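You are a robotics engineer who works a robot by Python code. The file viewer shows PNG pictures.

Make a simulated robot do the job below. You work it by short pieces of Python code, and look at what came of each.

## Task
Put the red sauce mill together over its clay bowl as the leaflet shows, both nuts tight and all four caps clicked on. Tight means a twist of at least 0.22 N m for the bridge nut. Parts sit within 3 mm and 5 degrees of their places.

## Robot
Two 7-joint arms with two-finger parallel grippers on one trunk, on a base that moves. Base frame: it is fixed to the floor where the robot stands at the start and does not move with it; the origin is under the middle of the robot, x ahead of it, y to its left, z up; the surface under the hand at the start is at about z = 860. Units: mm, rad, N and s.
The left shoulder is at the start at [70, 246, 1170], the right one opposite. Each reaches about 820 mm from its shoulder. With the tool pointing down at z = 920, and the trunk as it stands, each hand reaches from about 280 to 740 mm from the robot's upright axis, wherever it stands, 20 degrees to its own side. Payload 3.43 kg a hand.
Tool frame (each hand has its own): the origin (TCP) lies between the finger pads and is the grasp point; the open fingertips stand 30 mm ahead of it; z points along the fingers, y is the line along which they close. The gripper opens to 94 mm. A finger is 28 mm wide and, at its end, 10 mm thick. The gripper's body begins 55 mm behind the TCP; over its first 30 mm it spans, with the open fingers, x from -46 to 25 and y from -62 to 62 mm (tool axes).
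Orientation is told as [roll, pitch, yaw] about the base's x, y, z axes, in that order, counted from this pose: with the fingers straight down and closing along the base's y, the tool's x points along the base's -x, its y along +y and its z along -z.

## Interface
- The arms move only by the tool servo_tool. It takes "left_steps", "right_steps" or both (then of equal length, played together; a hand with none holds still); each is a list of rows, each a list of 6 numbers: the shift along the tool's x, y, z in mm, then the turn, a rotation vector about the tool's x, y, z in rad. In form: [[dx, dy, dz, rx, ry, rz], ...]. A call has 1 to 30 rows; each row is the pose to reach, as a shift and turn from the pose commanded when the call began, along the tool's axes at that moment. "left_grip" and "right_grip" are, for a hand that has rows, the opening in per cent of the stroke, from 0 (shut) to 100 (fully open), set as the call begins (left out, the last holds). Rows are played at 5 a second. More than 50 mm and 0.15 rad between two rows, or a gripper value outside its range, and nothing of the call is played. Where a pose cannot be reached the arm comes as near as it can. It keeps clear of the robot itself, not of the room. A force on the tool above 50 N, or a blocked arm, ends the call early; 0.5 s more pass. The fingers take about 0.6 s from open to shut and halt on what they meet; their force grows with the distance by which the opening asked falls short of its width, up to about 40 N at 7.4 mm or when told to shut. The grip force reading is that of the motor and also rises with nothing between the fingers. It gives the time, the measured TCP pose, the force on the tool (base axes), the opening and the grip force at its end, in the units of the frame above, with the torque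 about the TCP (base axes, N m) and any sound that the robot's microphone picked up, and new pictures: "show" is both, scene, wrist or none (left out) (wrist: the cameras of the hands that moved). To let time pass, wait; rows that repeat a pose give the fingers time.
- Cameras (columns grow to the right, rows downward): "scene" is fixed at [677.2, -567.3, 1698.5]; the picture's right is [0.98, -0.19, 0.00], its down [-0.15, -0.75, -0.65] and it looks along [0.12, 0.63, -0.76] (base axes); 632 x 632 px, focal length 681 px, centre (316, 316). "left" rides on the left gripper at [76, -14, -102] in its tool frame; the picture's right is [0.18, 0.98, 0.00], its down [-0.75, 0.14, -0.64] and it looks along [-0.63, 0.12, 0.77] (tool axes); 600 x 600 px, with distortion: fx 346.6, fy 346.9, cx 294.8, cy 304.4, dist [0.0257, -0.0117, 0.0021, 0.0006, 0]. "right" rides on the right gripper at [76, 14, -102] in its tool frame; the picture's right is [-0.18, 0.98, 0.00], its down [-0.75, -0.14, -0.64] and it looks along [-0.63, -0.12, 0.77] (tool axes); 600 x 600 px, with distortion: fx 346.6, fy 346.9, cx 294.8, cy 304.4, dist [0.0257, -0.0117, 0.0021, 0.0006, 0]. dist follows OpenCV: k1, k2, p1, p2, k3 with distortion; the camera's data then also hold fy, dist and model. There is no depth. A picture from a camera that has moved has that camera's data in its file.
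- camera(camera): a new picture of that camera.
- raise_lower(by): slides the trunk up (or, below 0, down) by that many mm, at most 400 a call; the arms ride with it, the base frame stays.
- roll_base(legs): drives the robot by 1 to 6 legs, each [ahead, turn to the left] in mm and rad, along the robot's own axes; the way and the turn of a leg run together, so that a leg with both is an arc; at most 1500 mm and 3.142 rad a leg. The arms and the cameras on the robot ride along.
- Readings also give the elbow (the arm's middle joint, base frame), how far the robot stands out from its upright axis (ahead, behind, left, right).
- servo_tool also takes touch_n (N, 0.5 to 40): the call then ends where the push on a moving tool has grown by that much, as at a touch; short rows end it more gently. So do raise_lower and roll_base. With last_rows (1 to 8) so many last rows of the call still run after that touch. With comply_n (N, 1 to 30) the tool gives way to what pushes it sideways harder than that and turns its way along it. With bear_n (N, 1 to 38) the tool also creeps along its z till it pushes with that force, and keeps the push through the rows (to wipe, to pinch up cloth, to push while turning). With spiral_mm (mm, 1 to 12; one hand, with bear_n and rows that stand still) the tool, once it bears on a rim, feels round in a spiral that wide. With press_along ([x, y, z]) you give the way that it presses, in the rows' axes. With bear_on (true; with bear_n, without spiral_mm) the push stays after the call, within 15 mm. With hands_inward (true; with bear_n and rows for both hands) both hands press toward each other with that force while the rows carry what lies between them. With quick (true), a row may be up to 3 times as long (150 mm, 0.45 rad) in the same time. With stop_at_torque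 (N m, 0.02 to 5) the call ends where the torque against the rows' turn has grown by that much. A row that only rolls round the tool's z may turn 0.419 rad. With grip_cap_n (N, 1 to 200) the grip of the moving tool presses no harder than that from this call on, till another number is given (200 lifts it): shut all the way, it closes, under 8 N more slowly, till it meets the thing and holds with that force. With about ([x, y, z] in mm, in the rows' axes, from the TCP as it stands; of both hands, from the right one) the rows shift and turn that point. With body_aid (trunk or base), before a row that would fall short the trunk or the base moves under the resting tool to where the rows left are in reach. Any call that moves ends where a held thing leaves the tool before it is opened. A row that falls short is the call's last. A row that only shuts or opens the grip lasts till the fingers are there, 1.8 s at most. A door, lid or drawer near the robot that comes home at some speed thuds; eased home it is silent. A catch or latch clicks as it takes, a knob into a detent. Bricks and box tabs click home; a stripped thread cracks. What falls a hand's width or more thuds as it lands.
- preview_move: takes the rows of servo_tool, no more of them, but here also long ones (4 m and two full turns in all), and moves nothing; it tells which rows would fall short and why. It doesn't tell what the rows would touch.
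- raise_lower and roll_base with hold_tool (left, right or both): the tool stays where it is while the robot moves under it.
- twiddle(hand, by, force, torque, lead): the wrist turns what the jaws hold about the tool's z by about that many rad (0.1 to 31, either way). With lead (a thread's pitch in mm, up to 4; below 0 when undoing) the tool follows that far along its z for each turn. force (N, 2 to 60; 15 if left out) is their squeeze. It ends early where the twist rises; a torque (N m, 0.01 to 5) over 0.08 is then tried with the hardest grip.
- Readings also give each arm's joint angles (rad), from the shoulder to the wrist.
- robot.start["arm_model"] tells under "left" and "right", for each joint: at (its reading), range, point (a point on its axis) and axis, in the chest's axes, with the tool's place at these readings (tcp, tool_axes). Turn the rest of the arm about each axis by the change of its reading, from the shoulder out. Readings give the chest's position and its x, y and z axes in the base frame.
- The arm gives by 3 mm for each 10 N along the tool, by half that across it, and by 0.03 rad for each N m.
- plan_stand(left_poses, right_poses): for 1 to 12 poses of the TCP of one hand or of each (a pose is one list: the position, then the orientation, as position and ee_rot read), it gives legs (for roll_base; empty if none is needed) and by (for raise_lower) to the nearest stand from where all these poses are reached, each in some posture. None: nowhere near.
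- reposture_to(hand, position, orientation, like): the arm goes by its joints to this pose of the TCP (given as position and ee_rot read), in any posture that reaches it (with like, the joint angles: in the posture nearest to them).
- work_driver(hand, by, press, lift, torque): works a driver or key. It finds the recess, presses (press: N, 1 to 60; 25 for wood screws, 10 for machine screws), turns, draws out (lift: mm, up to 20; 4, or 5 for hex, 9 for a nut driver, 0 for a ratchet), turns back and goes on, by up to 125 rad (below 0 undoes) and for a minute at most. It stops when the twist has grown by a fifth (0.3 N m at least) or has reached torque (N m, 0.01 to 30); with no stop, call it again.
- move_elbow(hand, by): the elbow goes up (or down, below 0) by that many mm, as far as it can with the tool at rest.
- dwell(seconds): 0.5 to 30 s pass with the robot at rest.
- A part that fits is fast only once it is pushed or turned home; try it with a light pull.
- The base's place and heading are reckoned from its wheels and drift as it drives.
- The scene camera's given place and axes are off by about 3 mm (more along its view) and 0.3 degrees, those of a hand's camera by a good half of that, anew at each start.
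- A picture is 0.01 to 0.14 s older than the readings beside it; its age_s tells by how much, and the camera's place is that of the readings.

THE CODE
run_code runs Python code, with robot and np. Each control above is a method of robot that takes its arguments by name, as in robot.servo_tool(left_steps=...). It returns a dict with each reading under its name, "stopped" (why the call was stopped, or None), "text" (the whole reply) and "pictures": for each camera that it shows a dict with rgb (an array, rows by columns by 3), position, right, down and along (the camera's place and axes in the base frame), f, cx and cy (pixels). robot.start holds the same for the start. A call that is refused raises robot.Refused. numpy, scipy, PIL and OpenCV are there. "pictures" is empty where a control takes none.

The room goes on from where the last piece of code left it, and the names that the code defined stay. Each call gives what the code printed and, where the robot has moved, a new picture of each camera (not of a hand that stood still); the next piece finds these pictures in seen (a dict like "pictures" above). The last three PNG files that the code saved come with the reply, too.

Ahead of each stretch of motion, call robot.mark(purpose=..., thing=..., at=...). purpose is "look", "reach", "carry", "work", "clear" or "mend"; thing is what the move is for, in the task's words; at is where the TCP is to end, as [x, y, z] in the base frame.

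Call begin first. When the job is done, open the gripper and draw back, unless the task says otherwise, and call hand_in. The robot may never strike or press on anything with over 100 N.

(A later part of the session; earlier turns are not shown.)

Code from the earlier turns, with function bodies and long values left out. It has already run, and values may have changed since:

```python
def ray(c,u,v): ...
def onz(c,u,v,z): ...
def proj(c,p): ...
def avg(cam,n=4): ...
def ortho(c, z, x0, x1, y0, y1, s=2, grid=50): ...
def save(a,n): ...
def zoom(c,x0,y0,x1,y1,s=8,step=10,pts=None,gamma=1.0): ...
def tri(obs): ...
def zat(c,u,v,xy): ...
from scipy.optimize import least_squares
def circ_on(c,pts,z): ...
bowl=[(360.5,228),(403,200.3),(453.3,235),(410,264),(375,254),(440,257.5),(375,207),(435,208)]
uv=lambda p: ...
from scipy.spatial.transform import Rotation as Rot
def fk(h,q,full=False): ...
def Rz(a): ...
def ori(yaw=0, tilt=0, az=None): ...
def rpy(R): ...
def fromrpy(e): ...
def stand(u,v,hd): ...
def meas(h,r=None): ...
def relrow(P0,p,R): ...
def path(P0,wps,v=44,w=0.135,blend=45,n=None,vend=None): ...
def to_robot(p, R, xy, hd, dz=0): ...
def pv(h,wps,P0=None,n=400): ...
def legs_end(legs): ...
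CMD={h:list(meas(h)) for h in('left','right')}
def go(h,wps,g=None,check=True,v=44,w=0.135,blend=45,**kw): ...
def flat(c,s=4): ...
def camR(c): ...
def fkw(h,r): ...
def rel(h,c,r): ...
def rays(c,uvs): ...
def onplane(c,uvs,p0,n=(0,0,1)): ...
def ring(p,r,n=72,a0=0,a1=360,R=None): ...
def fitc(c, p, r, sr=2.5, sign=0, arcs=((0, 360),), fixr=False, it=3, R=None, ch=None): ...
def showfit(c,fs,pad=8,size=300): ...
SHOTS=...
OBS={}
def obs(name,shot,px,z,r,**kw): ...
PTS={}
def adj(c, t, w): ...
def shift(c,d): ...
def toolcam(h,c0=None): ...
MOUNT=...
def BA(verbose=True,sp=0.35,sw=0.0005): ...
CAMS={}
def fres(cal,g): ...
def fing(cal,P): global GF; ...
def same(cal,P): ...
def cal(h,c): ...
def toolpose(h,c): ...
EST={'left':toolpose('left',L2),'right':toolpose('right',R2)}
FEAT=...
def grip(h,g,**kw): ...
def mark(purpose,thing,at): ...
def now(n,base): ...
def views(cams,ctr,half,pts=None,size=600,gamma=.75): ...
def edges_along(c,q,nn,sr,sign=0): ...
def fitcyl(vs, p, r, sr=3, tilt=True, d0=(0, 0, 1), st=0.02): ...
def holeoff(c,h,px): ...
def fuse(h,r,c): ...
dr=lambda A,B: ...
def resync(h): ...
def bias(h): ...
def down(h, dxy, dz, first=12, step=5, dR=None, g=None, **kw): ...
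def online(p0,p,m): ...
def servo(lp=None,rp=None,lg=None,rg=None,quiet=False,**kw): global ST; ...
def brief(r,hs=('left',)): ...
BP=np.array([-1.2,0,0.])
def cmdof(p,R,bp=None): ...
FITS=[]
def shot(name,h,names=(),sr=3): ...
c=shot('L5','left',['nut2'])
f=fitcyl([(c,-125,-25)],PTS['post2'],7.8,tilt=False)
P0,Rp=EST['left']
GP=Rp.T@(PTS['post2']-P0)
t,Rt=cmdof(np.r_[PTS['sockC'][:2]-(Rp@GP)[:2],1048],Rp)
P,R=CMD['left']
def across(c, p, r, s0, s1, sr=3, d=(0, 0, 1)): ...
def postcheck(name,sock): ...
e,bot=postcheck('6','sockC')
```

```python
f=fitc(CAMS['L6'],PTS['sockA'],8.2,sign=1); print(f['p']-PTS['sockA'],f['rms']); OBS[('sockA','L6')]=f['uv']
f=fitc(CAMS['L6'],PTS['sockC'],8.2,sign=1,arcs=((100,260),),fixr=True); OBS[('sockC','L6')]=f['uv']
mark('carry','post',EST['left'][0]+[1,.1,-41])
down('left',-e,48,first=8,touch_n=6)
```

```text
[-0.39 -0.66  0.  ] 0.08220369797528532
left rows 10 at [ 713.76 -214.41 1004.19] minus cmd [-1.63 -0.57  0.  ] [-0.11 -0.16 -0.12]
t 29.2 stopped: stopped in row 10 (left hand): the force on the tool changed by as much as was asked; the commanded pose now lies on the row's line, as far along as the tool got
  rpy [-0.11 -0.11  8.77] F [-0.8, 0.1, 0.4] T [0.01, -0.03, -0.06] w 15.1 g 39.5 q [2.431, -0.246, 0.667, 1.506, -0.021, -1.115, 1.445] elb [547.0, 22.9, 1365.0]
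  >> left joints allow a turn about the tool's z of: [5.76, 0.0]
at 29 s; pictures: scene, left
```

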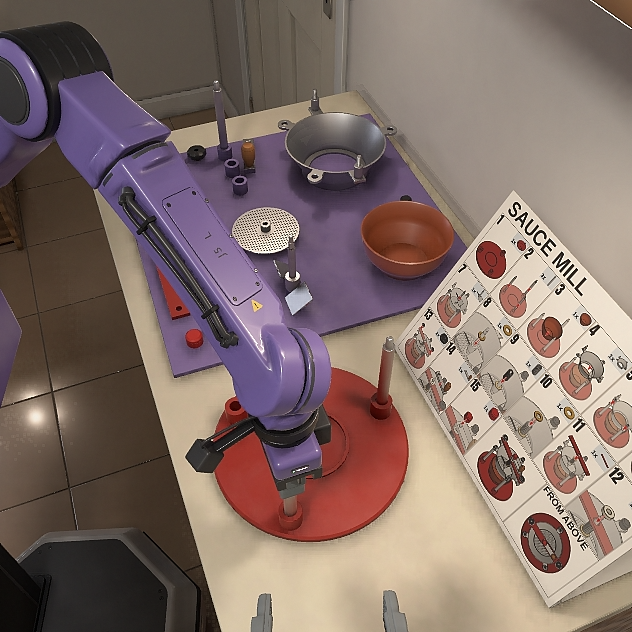

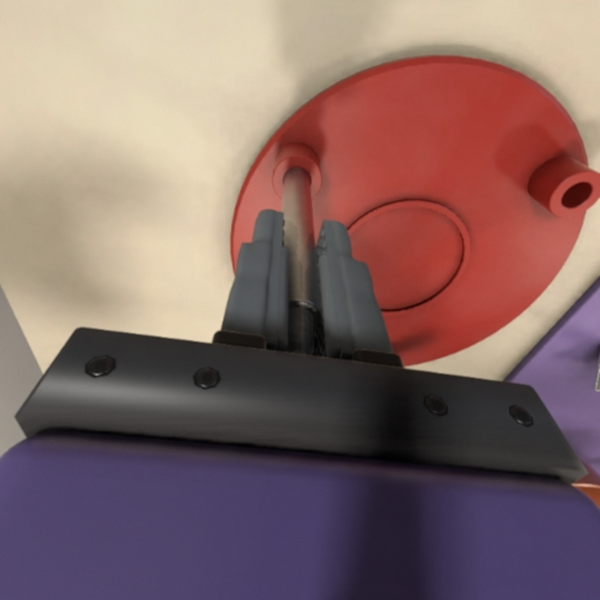

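```python
BP=np.array([-1.5,-.7,-.5])
def cmdof(p,R,bp=None): return np.array(p,float)-(BP if bp is None else bp),Rz(np.radians(.15))@R
mark('clear','post',CMD['left'][0]+[0,0,80]); grip('left',32,quiet=True)
P,R=CMD['left']; t,Rt=cmdof(np.r_[PTS['post3'][:2],1004],ori(8.5))
mark('reach','post',t)
go('left',[(P+[0,0,100],R,22),(t+[0,0,100],Rt,22),(t,Rt)])
c=shot('L7','left',['nut2']); n,o,r=across(c,PTS['post3'],7.9,-120,-25); print(n,o,r)
P0,Rp=EST['left']; GP=Rp.T@(PTS['post3']+n*o-P0); print(GP)
assert abs(GP[1])<2 and abs(GP[0])<3
grip('left',0); GP[1]=0
t,Rt=cmdof(np.r_[PTS['sockA'][:2]-(Rp@GP)[:2],1048],Rp); P,R=CMD['left']
mark('carry','post',t)
go('left',[(P+[0,0,68],R,18),(t+[0,40,25],R,30),(t,R)])
e,bot=postcheck('8','sockA')
```

```text
left rows 24 at [ 715.94  552.91 1005.12] minus cmd [-0.43 -0.07  0.62] [-0.1  -0.18  0.03]
t 34.9 stopped: None
  rpy [-0.11 -0.11  8.77] F [-0.1, -0.5, 0.0] T [0.03, -0.01, -0.01] w 32.0 g 0.0 q [2.489, 1.702, 0.871, 1.227, -0.993, -2.154, 0.588] elb [409.2, 424.5, 1145.3]
  >> left joints allow a turn about the tool's z of: [3.665, -2.443]
nut2 [660.68 559.55 890.16] d [0.45 0.32] r 4.22 rms 0.07 n 72 
[-0.34  0.94  0.  ] 1.6631140908884845e-12 7.900000000000251
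[  1.07  -0.53 -31.15]
left rows 1 at [ 716.04  553.16 1004.83] minus cmd [-0.33  0.19  0.33] [-0.07 -0.18  0.03]
t 35.4 stopped: None
  rpy [-0.11 -0.11  8.77] F [0.1, 0.3, 0.6] T [0.04, 0.02, -0.02] w 15.0 g 39.7 q [2.489, 1.702, 0.871, 1.225, -0.993, -2.152, 0.586] elb [409.2, 424.5, 1145.3]
  >> left joints allow a turn about the tool's z of: [3.665, -2.443]
left rows 17 at [ 666.93  -49.07 1047.75] minus cmd [-0.62 -0.67 -0.75] [-0.15 -0.14  0.04]
t 39.4 stopped: None
  rpy [-0.11 -0.11  8.77] F [0.2, 0.1, -1.2] T [0.0, 0.02, 0.0] w 15.0 g 39.8 q [2.192, 0.691, 1.155, 2.11, -0.682, -1.607, 2.04] elb [587.0, 272.9, 1299.5]
  >> left joints allow a turn about the tool's z of: [5.934, -2.094]
hole L,R,S [ 0.69 -1.    0.  ] [-0.29 -1.14  0.  ] [-0.27  0.22  0.  ] 0.08937015447692263 0.1027893649579989 0.08292920350913685
  across [-0.34  0.94  0.  ] 0.45 7.99
  across [-1.   -0.03  0.  ] -1.01 7.52
  across [-1.   -0.02  0.  ] -1.1 7.6
post minus hole [1.03 0.85] bottom [666.22 -49.59 912.4 ]
at 39 s; pictures: scene, left, a.png
```

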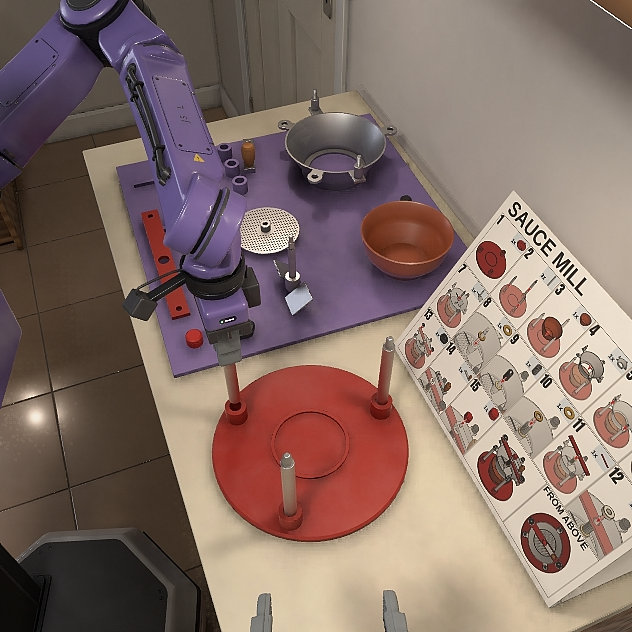

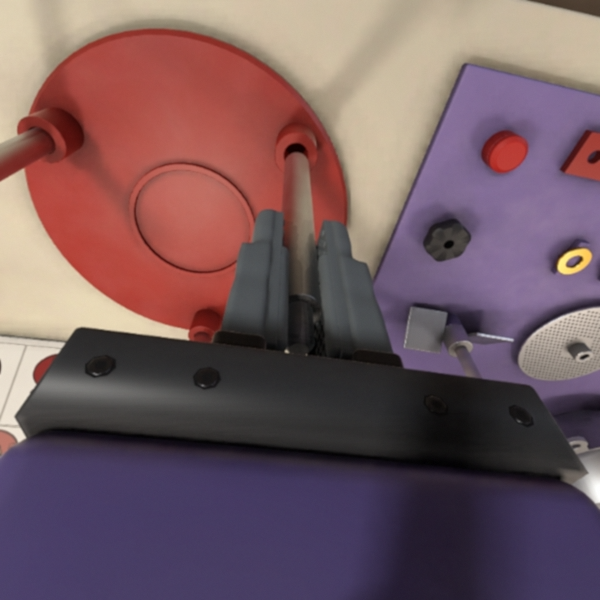

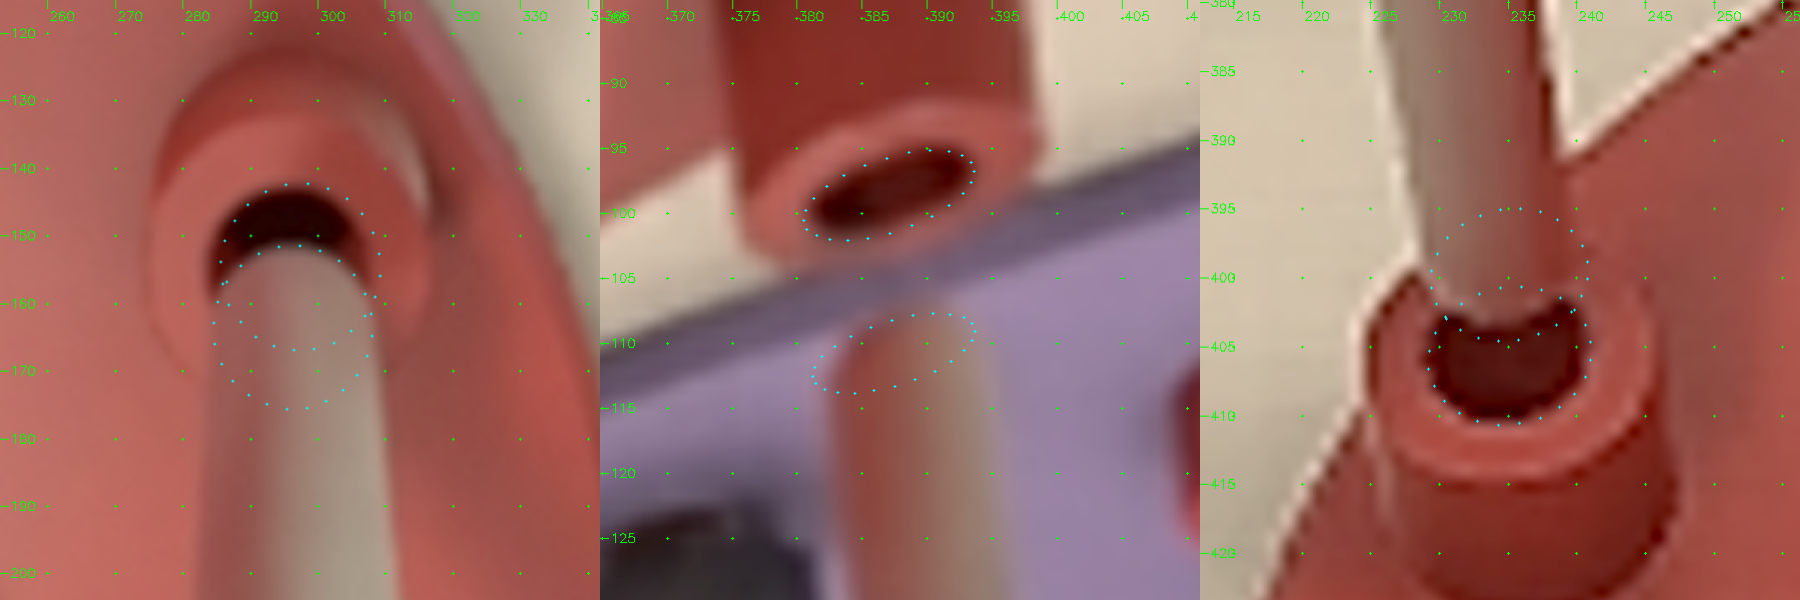

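```python
FITS=[]
c=CAMS['L8']
for n in('nut1','sieve'):
    f=fitc(c,PTS[n],FEAT[n][0],sign=1); print(n,f['p']-PTS[n],f['rms']); OBS[(n,'L8')]=f['uv']
f=fitc(c,PTS['sockA'],8.2,sign=1,arcs=((100,260),),fixr=True); OBS[('sockA','L8')]=f['uv']
mark('carry','post',EST['left'][0]+[-1,-.8,-41])
down('left',-e,48,first=8,touch_n=6)
```

```text
nut1 [ 0.15 -1.45  0.  ] 0.0826351193240405
sieve [-0.37 -2.04  0.  ] 0.24889212983220224
left rows 10 at [ 666.09  -50.13 1006.47] minus cmd [-0.43 -0.88  0.  ] [-0.08 -0.23  0.02]
t 42.1 stopped: stopped in row 10 (left hand): the force on the tool changed by as much as was asked; the commanded pose now lies on the row's line, as far along as the tool got
  rpy [-0.11 -0.23  8.77] F [0.6, -0.4, 1.2] T [0.03, -0.04, -0.02] w 15.0 g 40.2 q [2.114, 0.679, 1.114, 2.131, -0.817, -1.52, 2.044] elb [595.9, 266.8, 1283.8]
  >> left joints allow a turn about the tool's z of: [5.76, -2.269]
at 42 s; pictures: scene, left
```

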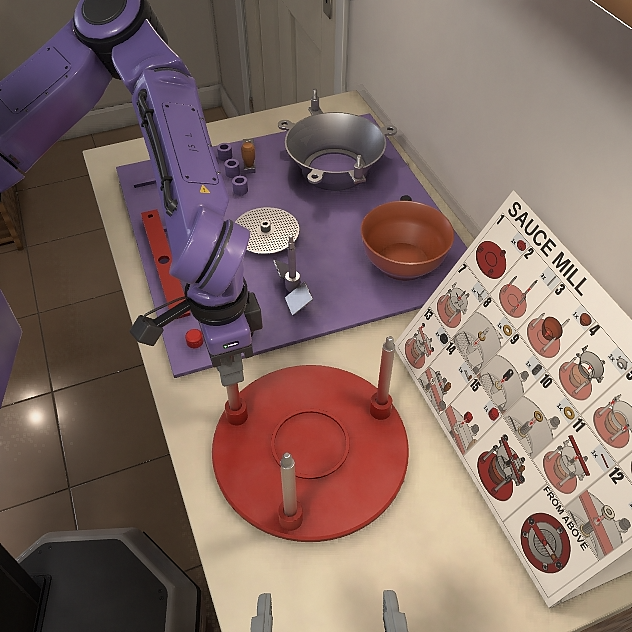

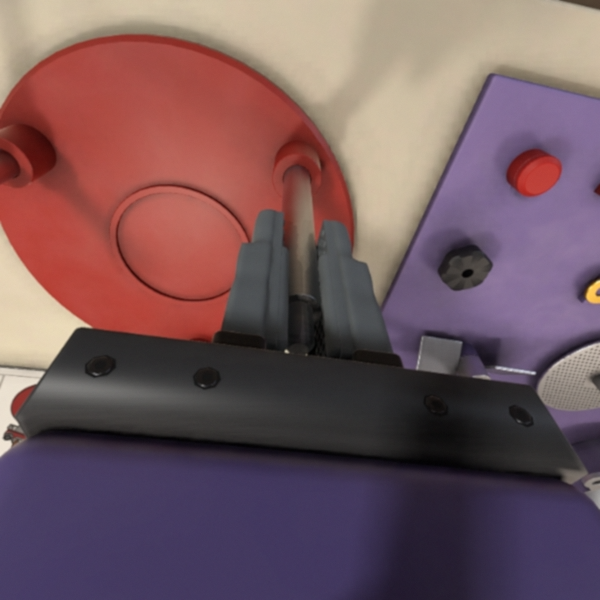

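```python
BA(False,sp=.6,sw=.001)
def fitc3(cams,p,r,sr=2.5,sign=0,arcs=None,tilt=False,it=3):
    # one horizontal (or tilted) circle in several views
    p=np.array(p,float); R=np.eye(3)
    for k in range(it):
        D=[]
        for j,c in enumerate(cams):
            f=fitc(c,p,r,sr=sr if k==0 else 1.5,sign=sign,arcs=arcs[j] if arcs else((0,360),),it=1,R=R); D.append((c,f['E']))
        def fn(x):
            Rm=Rot.from_rotvec([x[4],x[5],0]).as_matrix(); o=[]
            for c,E in D:
                q=proj(c,ring(x[:3],x[3],360,R=Rm)); d=np.linalg.norm(E[:,None]-q[None],axis=2); i=d.argmin(1)
                t=q[(i+1)%360]-q[i-1]; t/=np.linalg.norm(t,axis=1,keepdims=True); e=E-q[i]; o.append(e[:,0]*t[:,1]-e[:,1]*t[:,0])
            return np.r_[np.concatenate(o),x[4:]*(1 if tilt else 1e4)]
        s=least_squares(fn,np.r_[p,r,Rot.from_matrix(R).as_rotvec()[:2]],loss='soft_l1',f_scale=.3,diff_step=None,x_scale=[1,1,1,1,.01,.01]); p=s.x[:3]; r=s.x[3]; R=Rot.from_rotvec([s.x[4],s.x[5],0]).as_matrix()
    return dict(p=p,r=r,tilt=np.degrees(s.x[4:]),R=R,rms=float(np.median(np.abs(s.fun))))
S=CAMS['S']; c1=CAMS['L1']; c3=CAMS['R3']
pts=[(221.7,306),(280,261.8),(340.3,308),(280,351.5),(240,274),(325,277),(325,337),(238,337)]
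for z in (928,932,936,940): print(z,circ_on(c1,pts,z)[0],circ_on(S,bowl,z)[0])
f=fitc3([S,c1],(982,211,934),77,arcs=[((-20,200),),((-80,100),)]); print(f); BW=f
ringf=fitc3([S,CAMS['L8'],CAMS['L6'],CAMS['R0']],(758.5,-111.3,873),49,sr=2); print(ringf)
p=BW['p']
prof=[(77,934),(75,922),(71,908),(64,894),(54,881),(44,872),(44,868)]
pts=np.vstack([ring([p[0],p[1],z],r,60) for r,z in prof])
save(np.vstack([views([c3,S,c1],p-[0,0,30],100,pts),views([c3,S,c1],p-[0,0,30],100)]),'a.png')
```

```text
cost 32.8 n 64
scene [ 2.27  2.67 -4.88 -1.22 -1.47  3.46] sd [1.54 1.54 1.45 1.37 1.55 1.49]
left [-1.26 -0.21 -1.24 -3.39  3.08 -2.64] sd [0.25 0.42 0.67 1.55 1.24 0.9 ]
right [-0.25  0.75  1.03  0.44 -2.73 -0.2 ] sd [0.24 0.39 0.64 1.29 1.29 1.01]
drift [ 0.01 -0.78 -1.93] sd [0.69 0.88 1.34]
928 [990.7  203.36  78.81] [985.32 215.01  77.32]
932 [987.19 203.38  77.91] [983.73 210.92  76.92]
936 [983.69 203.41  77.01] [982.13 206.84  76.52]
940 [980.18 203.44  76.11] [980.54 202.75  76.12]
{'p': array([982.2 , 204.96, 938.95]), 'r': np.float64(74.7360231701668), 'tilt': array([-0.,  0.]), 'R': array([[ 1., -0.,  0.],
       [-0.,  1.,  0.],
       [-0., -0.,  1.]]), 'rms': 0.3043325596143498}
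{'p': array([ 758.47, -111.65,  874.89]), 'r': np.float64(49.60123062897426), 'tilt': array([0., 0.]), 'R': array([[ 1.,  0.,  0.],
       [ 0.,  1., -0.],
       [-0.,  0.,  1.]]), 'rms': 0.1347785576878024}
at 42 s; pictures: a.png
```

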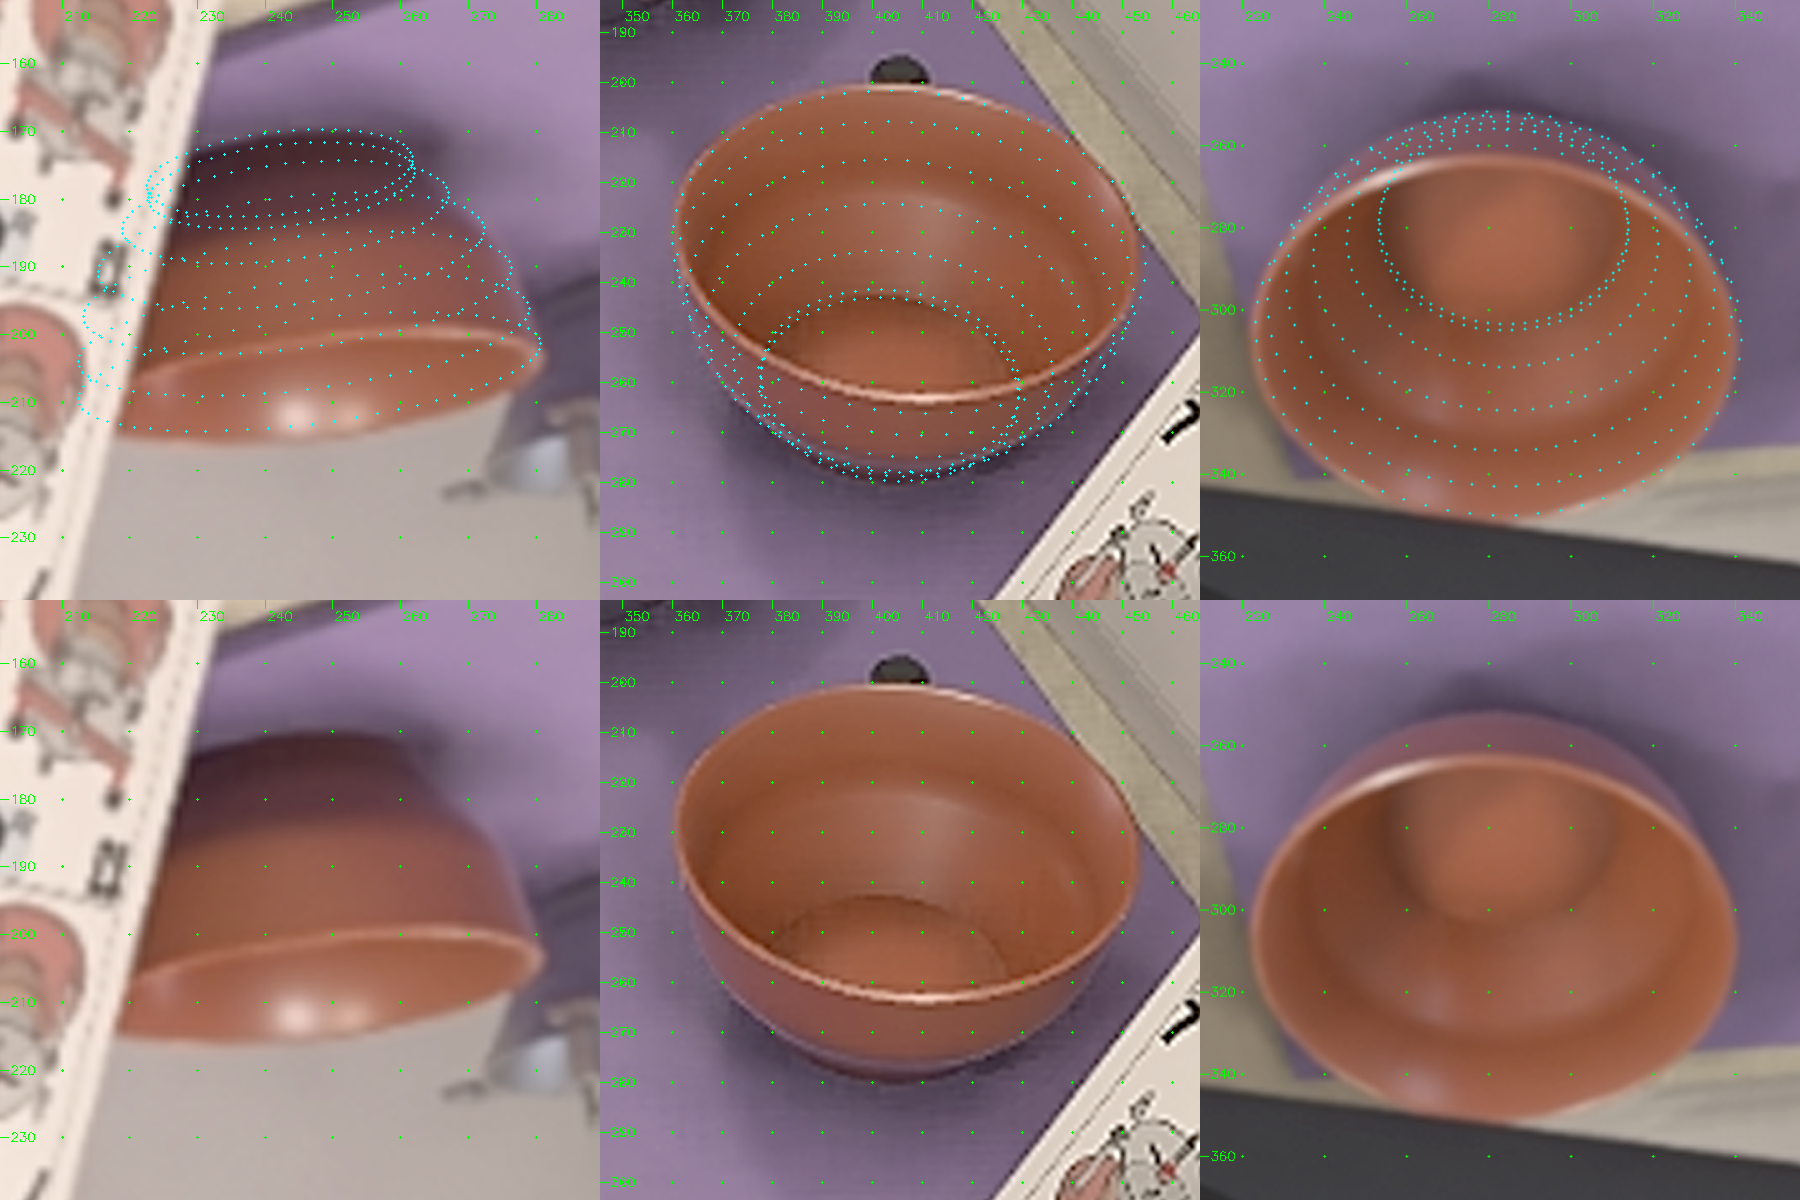

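```python
BP=np.array([-.6,-.5,0])
def cmdof(p,R,bp=None): return np.array(p,float)-(BP if bp is None else bp),R
def dirv(a): return np.array([np.cos(np.radians(a)),np.sin(np.radians(a)),0])
BC=np.array([981.7,204,938.5]); ra=198
Rb=ori(ra+90-360,13,ra-180); print(Rb[:,2],Rb[:,0])
Tb=BC+74.3*dirv(ra)-3*Rb[:,2]; pre=Tb-65*Rb[:,2]; print(Tb,pre)
P,R=CMD['left']
wps=[(P+[0,0,95],R,22),(np.array([850,130,1100]),Rb,50),(cmdof(pre,Rb)[0],Rb)]
MC=np.array([758.5,-111.6,870])
Tp=np.r_[MC[:2],941]+74.3*dirv(ra)-3*Rb[:,2]
print(pv('left',[(x[0],x[1]) for x in wps]+[(Tb,Rb),(Tb+[0,0,190],Rb),(Tp+[0,0,190],Rb),(Tp,Rb)]))
mark('clear','post',P+[0,0,80]); grip('left',32,quiet=True)
mark('reach','clay bowl',pre)
go('left',wps)
c=shot('L9','left',[])
f=fitc(c,BC,76,sr=3,sign=-1,arcs=((-60,150),)); print(f['p'],f['r'],f['rms'])
save(zoom(c,0,0,600,400,2.5,20,proj(c,np.vstack([ring(BC,76,72),ring(BC,72.5,72)])),.8),'a.png')
```

```text
[ 0.21  0.07 -0.97] [-0.31  0.95 -0.  ]
[910.39 180.83 941.42] [ 896.49  176.31 1004.76]
every row is in reach
left rows 17 at [ 896.66  176.18 1004.4 ] minus cmd [-0.43 -0.63 -0.35] [-0.15 -0.13  0.12]
t 46.6 stopped: None
  rpy [ 13.18  -0.17 -71.85] F [-0.6, 1.2, 0.7] T [0.01, 0.0, -0.02] w 32.0 g 0.0 q [1.724, 1.014, 1.428, 1.527, -1.152, -1.716, -0.072] elb [568.8, 340.1, 1189.5]
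  >> left joints allow a turn about the tool's z of: [2.967, -3.142]
[981.4  204.62 938.5 ] 75.9323935974473 0.20689822978914885
at 47 s; pictures: scene, left, a.png
```

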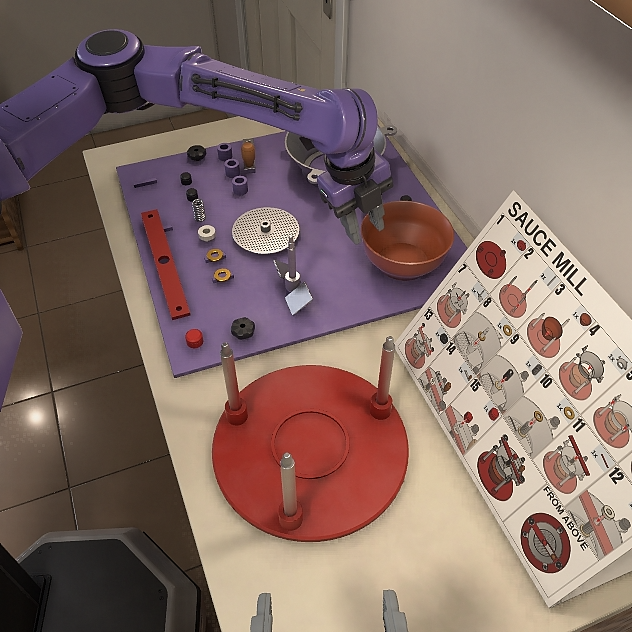

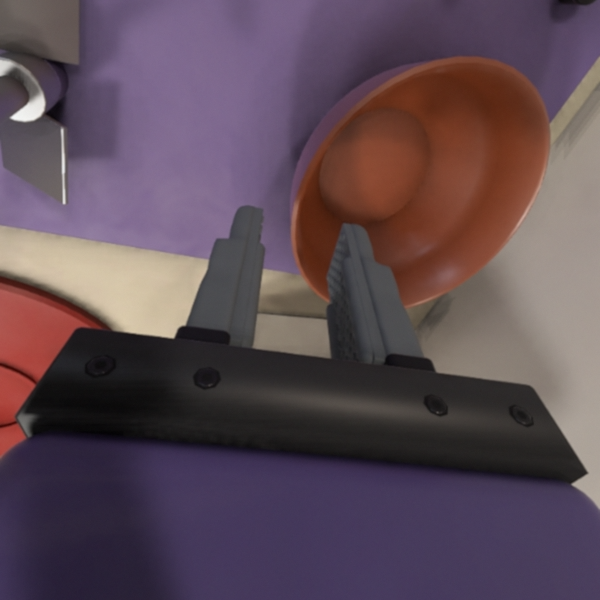

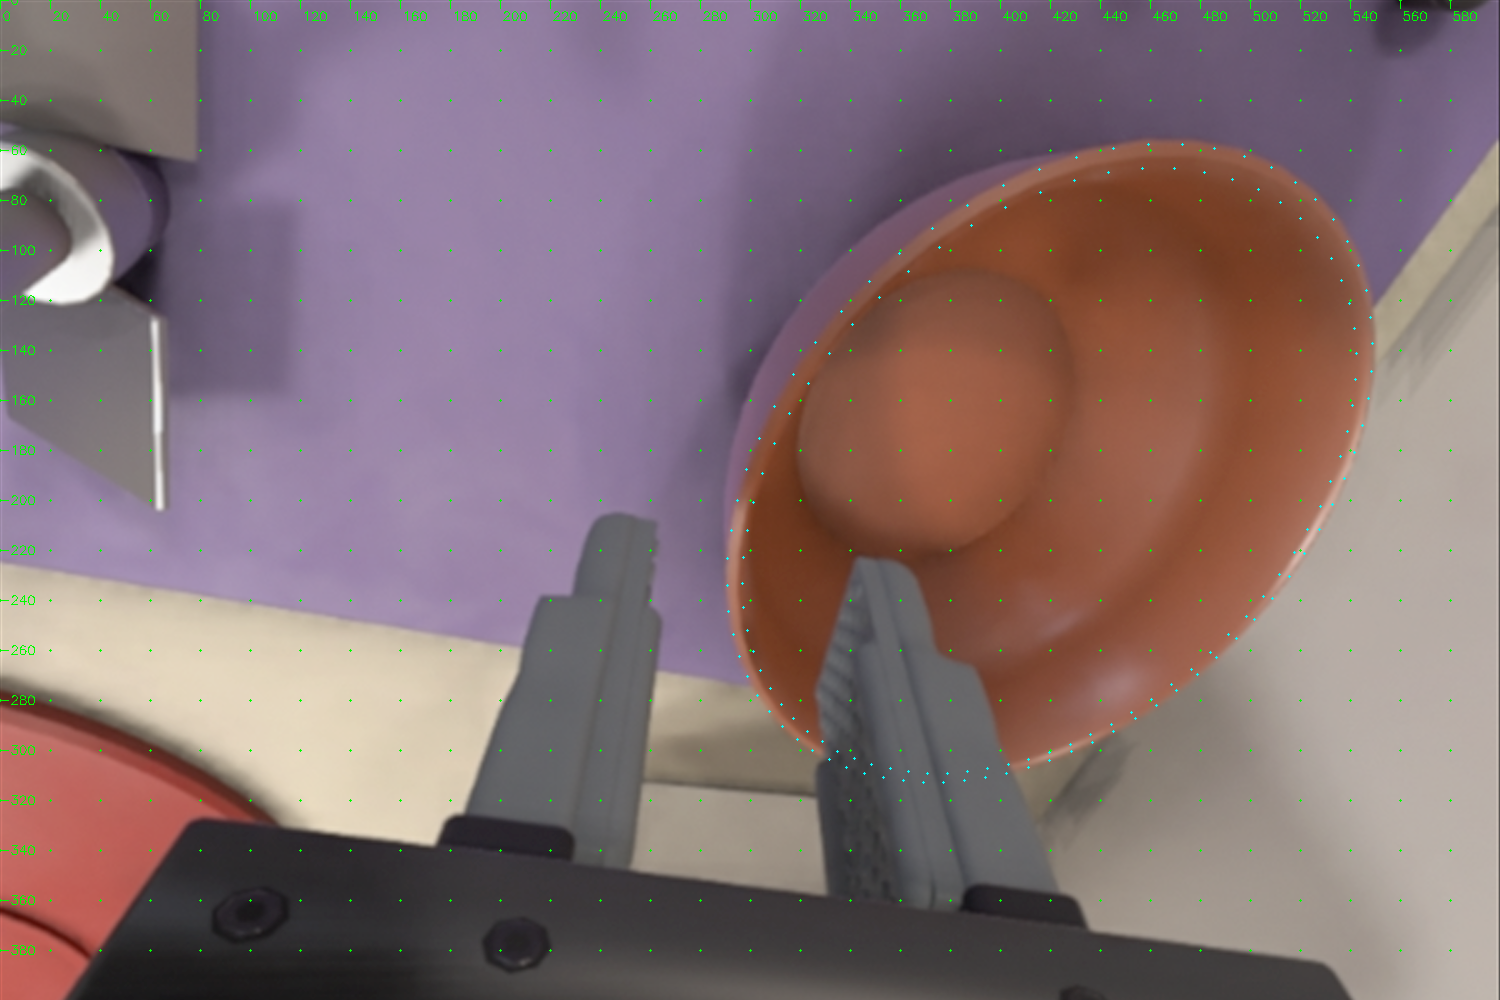

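```python
BC=np.array([981.4,204.5,938.5]); Tb=BC+74.3*dirv(ra)-3*Rb[:,2]
b=bias('left')[0]
mark('reach','clay bowl',Tb)
go('left',[(Tb-b,Rb)],v=30)
c=shot('L10','left',[]); f0=fitc(c,BC,76,sr=3,sign=-1,arcs=((-60,120),)); print(f0['p'],f0['r'],f0['rms'])
grip('left',0)
c=shot('L11','left',[]); f1=fitc(c,BC,76,sr=3,sign=-1,arcs=((-60,120),)); print(f1['p'],f1['r'],f1['rms'])
save(np.hstack([zoom(CAMS[k],200,0,600,400,2.2,20,proj(CAMS[k],ring(BC,76,72)),.8) for k in('L10','L11')]),'a.png')
```

```text
left rows 4 at [910.19 181.02 942.82] minus cmd [-0.33 -0.94  1.04] [-0.19 -0.23  0.07]
t 47.9 stopped: None
  rpy [ 13.29  -0.17 -71.85] F [-0.6, -0.4, -1.1] T [-0.01, 0.0, 0.02] w 32.0 g 0.0 q [1.585, 0.977, 1.431, 1.447, -1.278, -1.553, -0.154] elb [579.6, 331.7, 1170.0]
  >> left joints allow a turn about the tool's z of: [2.793, -3.142]
[982.99 203.9  938.5 ] 76.69036056507831 0.28544525402999993
left rows 1 at [910.84 181.77 942.15] minus cmd [ 0.32 -0.19  0.37] [-0.27 -0.22 -0.33]
t 48.5 stopped: None
  rpy [ 13.24  -0.34 -72.31] F [0.4, 1.1, 0.0] T [-0.06, -0.05, 0.04] w 7.7 g 39.6 q [1.583, 0.977, 1.431, 1.445, -1.276, -1.55, -0.166] elb [579.6, 331.7, 1170.0]
  >> left joints allow a turn about the tool's z of: [2.793, -3.142]
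[982.55 203.36 938.5 ] 77.15109884690199 0.4327465397840236
at 49 s; pictures: scene, left, a.png
```

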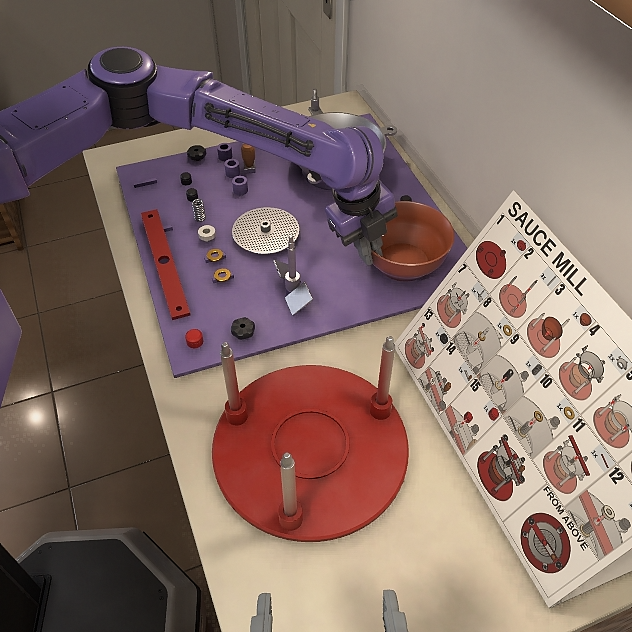

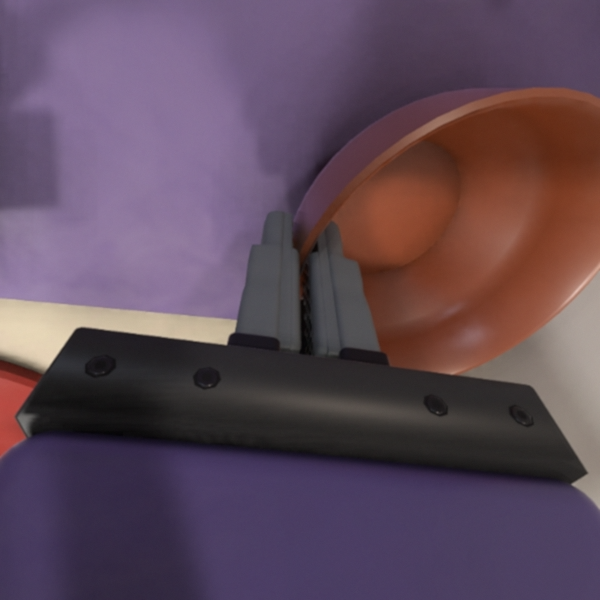

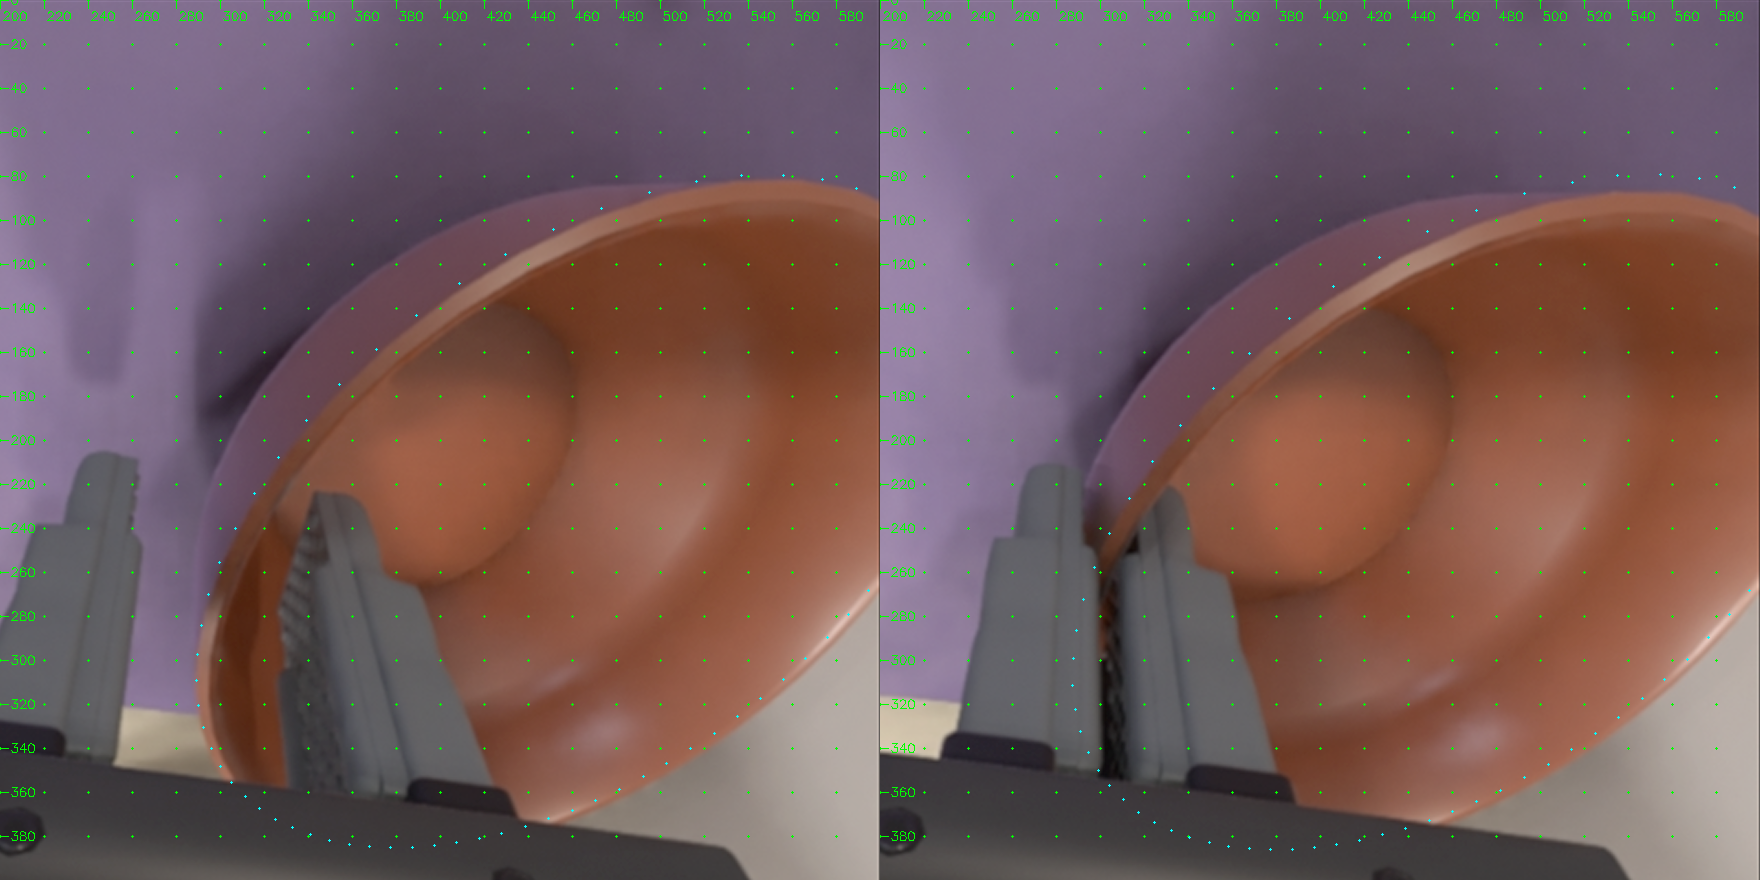

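```python
P,R=CMD['left']; d=np.r_[MC[:2]-BC[:2],0]
t=P+d+[0,0,188]
mark('carry','clay bowl',t)
go('left',[(P+[-10,0,195],R,60),(t,R)],v=38)
cl=shot('L12','left',[]); cr=shot('R12','right',[]); cs=now('scene','S')
bc=BC+d+[0,0,188]
pts=np.vstack([ring(bc,76,60),ring(bc-[0,0,70.5],44,40)])
save(np.vstack([views([cr,cs],bc-[0,0,30],105,pts,850)]),'a.png')
save(zoom(cl,150,0,600,400,2.5,20,proj(cl,pts),.8),'b.png')
```

```text
left rows 17 at [ 686.83 -135.22 1129.23] minus cmd [-0.79 -1.08 -0.55] [-0.19  0.15 -0.27]
t 52.4 stopped: None
  rpy [ 12.89  -0.06 -72.31] F [0.3, 0.2, -3.3] T [-0.04, 0.18, 0.0] w 7.7 g 39.9 q [2.149, 0.387, 1.424, 1.841, -0.634, -1.916, 0.901] elb [609.2, 186.6, 1319.1]
  >> left joints allow a turn about the tool's z of: [4.538, -2.967]
at 52 s; pictures: scene, left, a.png, b.png
```

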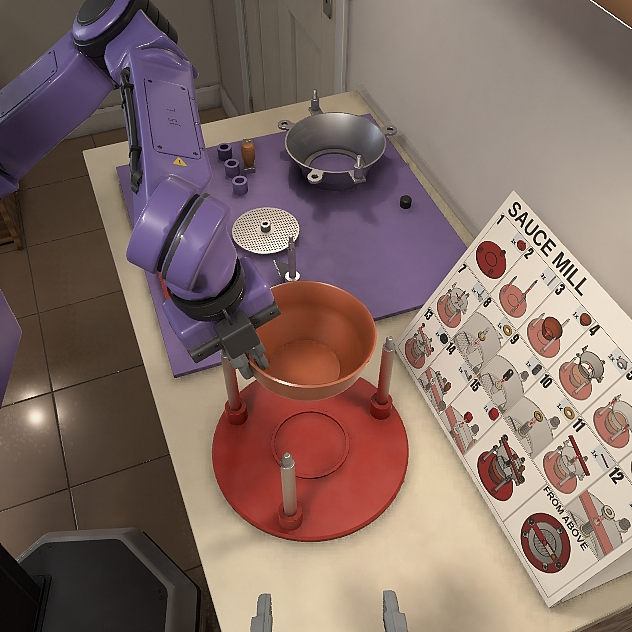

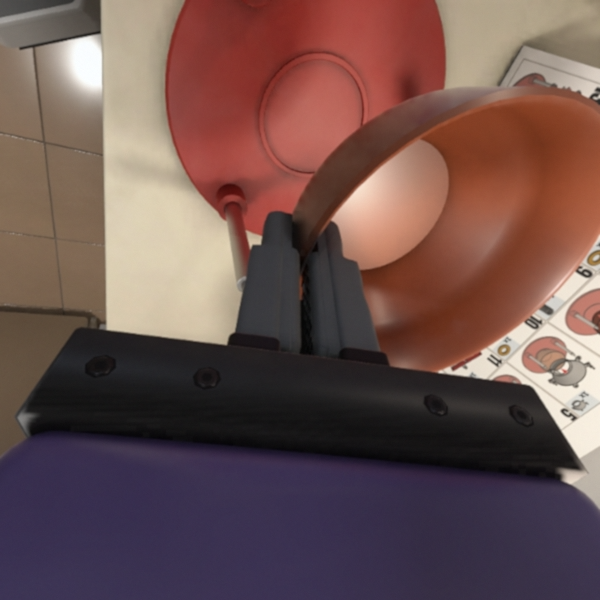

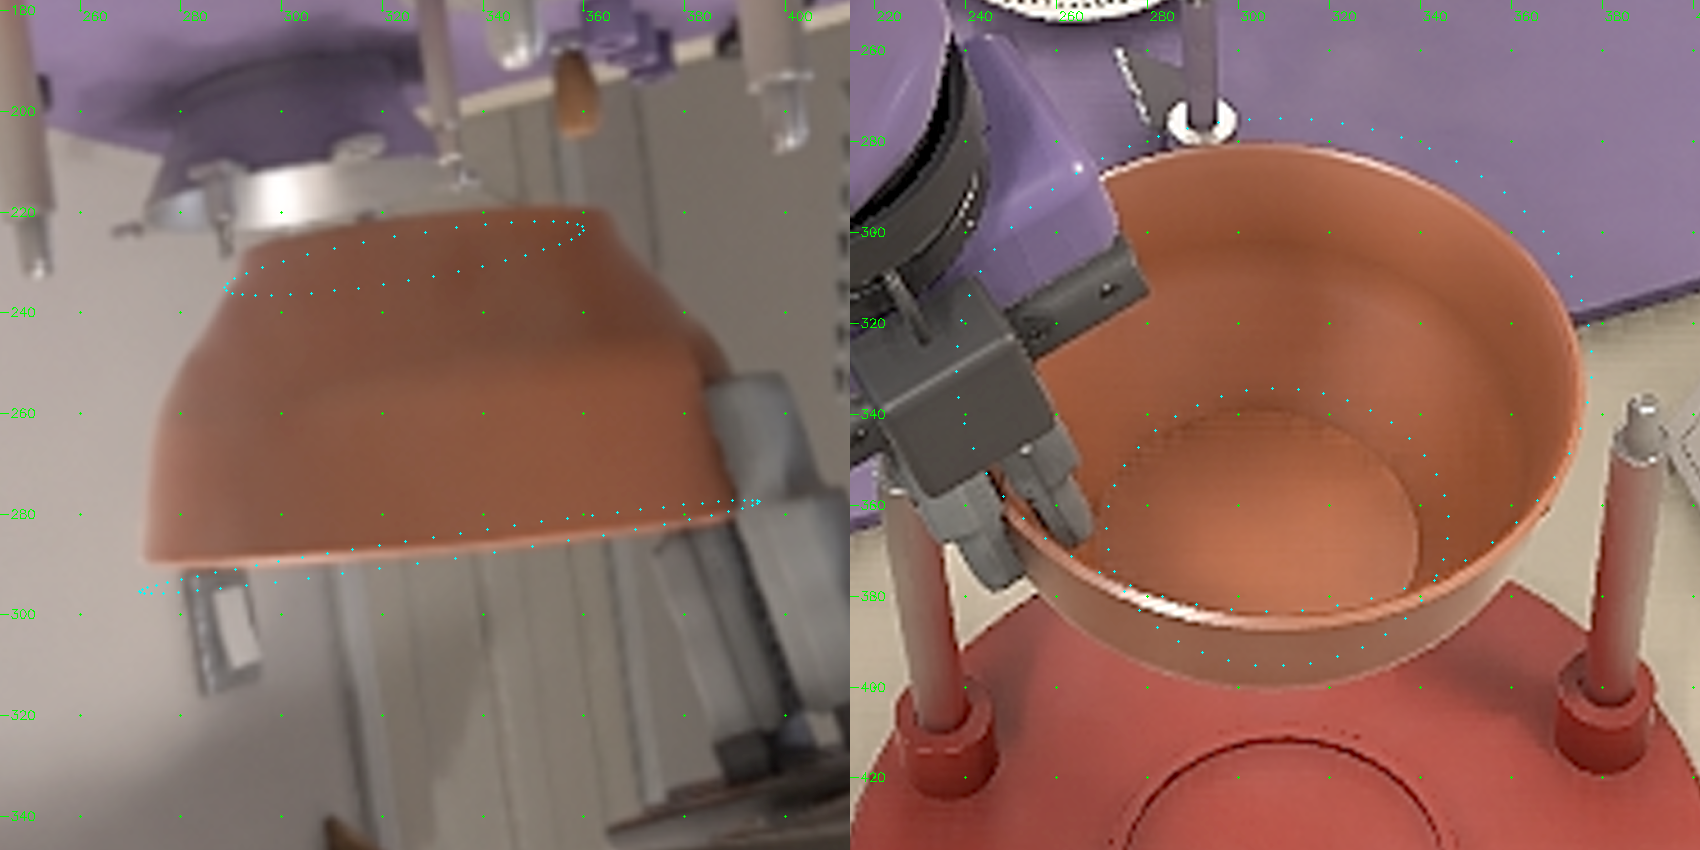

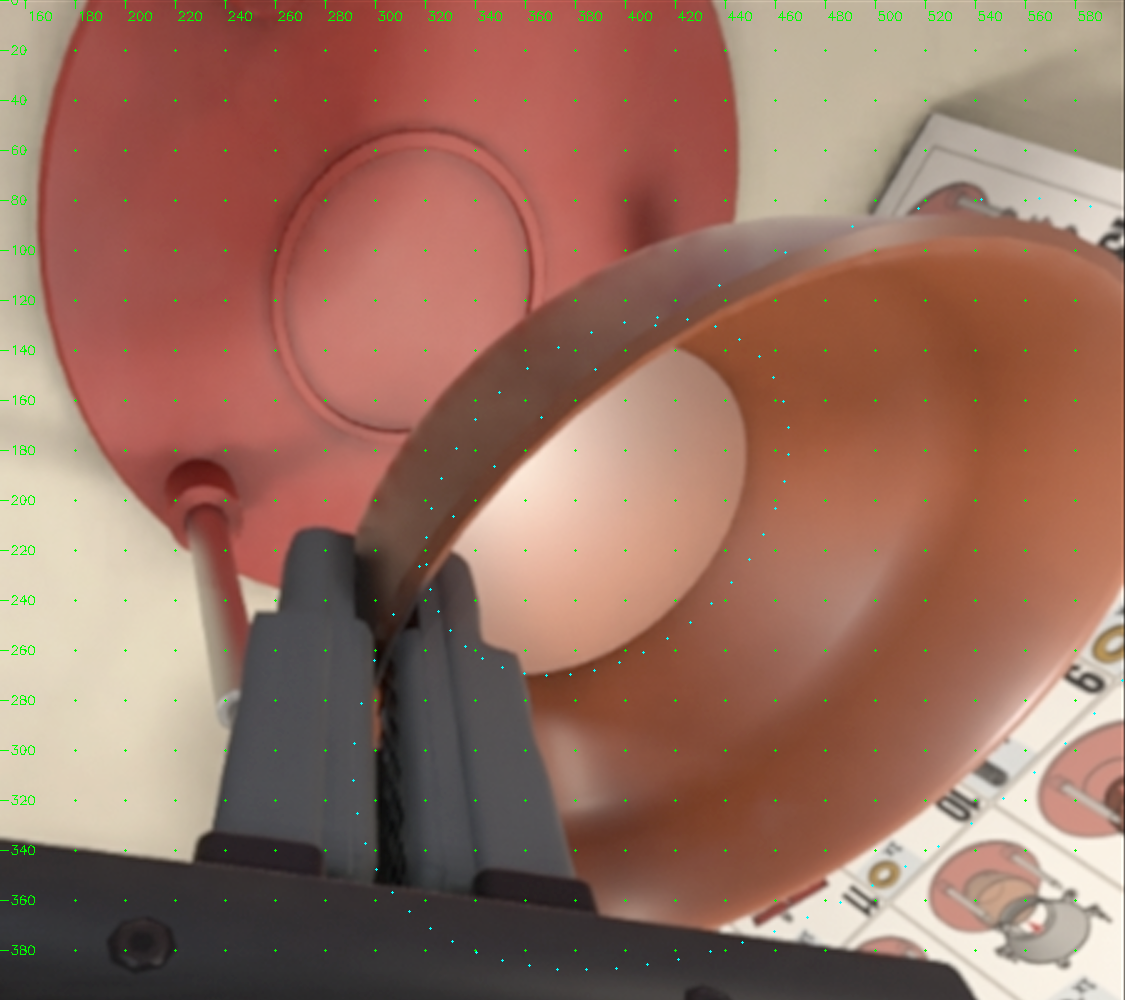

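```python
def curve_res(c,E,q):
    d=np.linalg.norm(E[:,None]-q[None],axis=2); i=d.argmin(1); n=len(q)
    t=q[(i+1)%n]-q[i-1]; t/=np.linalg.norm(t,axis=1,keepdims=True); e=E-q[i]; return e[:,0]*t[:,1]-e[:,1]*t[:,0]
def fitbody(items,p,w=(0,0,0),free=(),prior=None):
    # items: (cam, local centre, radius, pixel points); radius None: the point itself
    def fn(x):
        R=Rot.from_rotvec(x[3:6]).as_matrix(); o=[]
        for c,l,r,E in items:
            l=np.array(l(x[6:]) if callable(l) else l,float); r_=r(x[6:]) if callable(r) else r
            ctr=x[:3]+R@l
            o.append((proj(c,ctr)-np.array(E))*2 if r is None else curve_res(c,np.array(E,float),proj(c,ring(ctr,r_,360,R=R))))
        o.append(x[3:6]*.5)
        if len(free): o.append((x[6:]-np.array(free))/2)
        if prior: o.append(prior(x))
        return np.concatenate(o)
    s=least_squares(fn,np.r_[p,w,free],loss='soft_l1',f_scale=.5,x_scale=[1,1,1,.01,.01,.01]+[1]*len(free))
    return s.x[:3],Rot.from_rotvec(s.x[3:6]).as_matrix(),s.x[6:],float(np.median(np.abs(s.fun)))
def autoE(c,p,R,l,r,arcs,sr=2,sign=0):
    return fitc(c,p+R@np.array(l,float),r,sr=sr,arcs=arcs,it=1,R=R,sign=sign)['E']
it=[(cs,(0,0,0),76,[(305,280.5),(340,286),(365,305),(376,334),(368,360),(340,381.3),(310,387),(280,382.5),(255,368)]),
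    (cr,(0,0,0),76,[(272.7,289),(300,289.7),(340,286.5),(380,281.7)]),
    (cl,(0,0,-65),lambda x:x[0],[(448.3,180),(440,153),(420,139),(435,222),(400,258),(362,269.5)]),
    (cs,(0,0,-65),lambda x:x[0],[(303,339),(325,345),(339.5,368),(280,346),(270,356)]),
    (cl,(0,0,0),76,[(440,370),(500,335.5),(550,293),(595,243)])]
p,Rbw,x,rms=fitbody(it,bc,free=[40]); print(p,np.degrees(Rot.from_matrix(Rbw).as_rotvec()),x,rms)
foot=p+Rbw@[0,0,-70.5]; print('foot',foot)
pts=np.vstack([ring(p,76,60,R=Rbw),ring(foot,44,40,R=Rbw),ring(p+Rbw@[0,0,-65],x[0],40,R=Rbw)])
save(views([cr,cs,cl],p-[0,0,30],105,pts,620),'a.png')
f=fitc(cl,np.r_[MC[:2],873.5],52.5,sr=2,arcs=((60,260),)); print('ring',f['p'],f['r'],f['rms'])
```

```text
[ 756.67 -114.43 1122.65] [-0.46  3.79 10.88] [41.05] 0.2398210697539916
foot [ 752.09 -115.43 1052.3 ]
ring [ 760.05 -111.72  873.5 ] 53.34068320440865 0.07060402332090457
at 52 s; pictures: a.png
```

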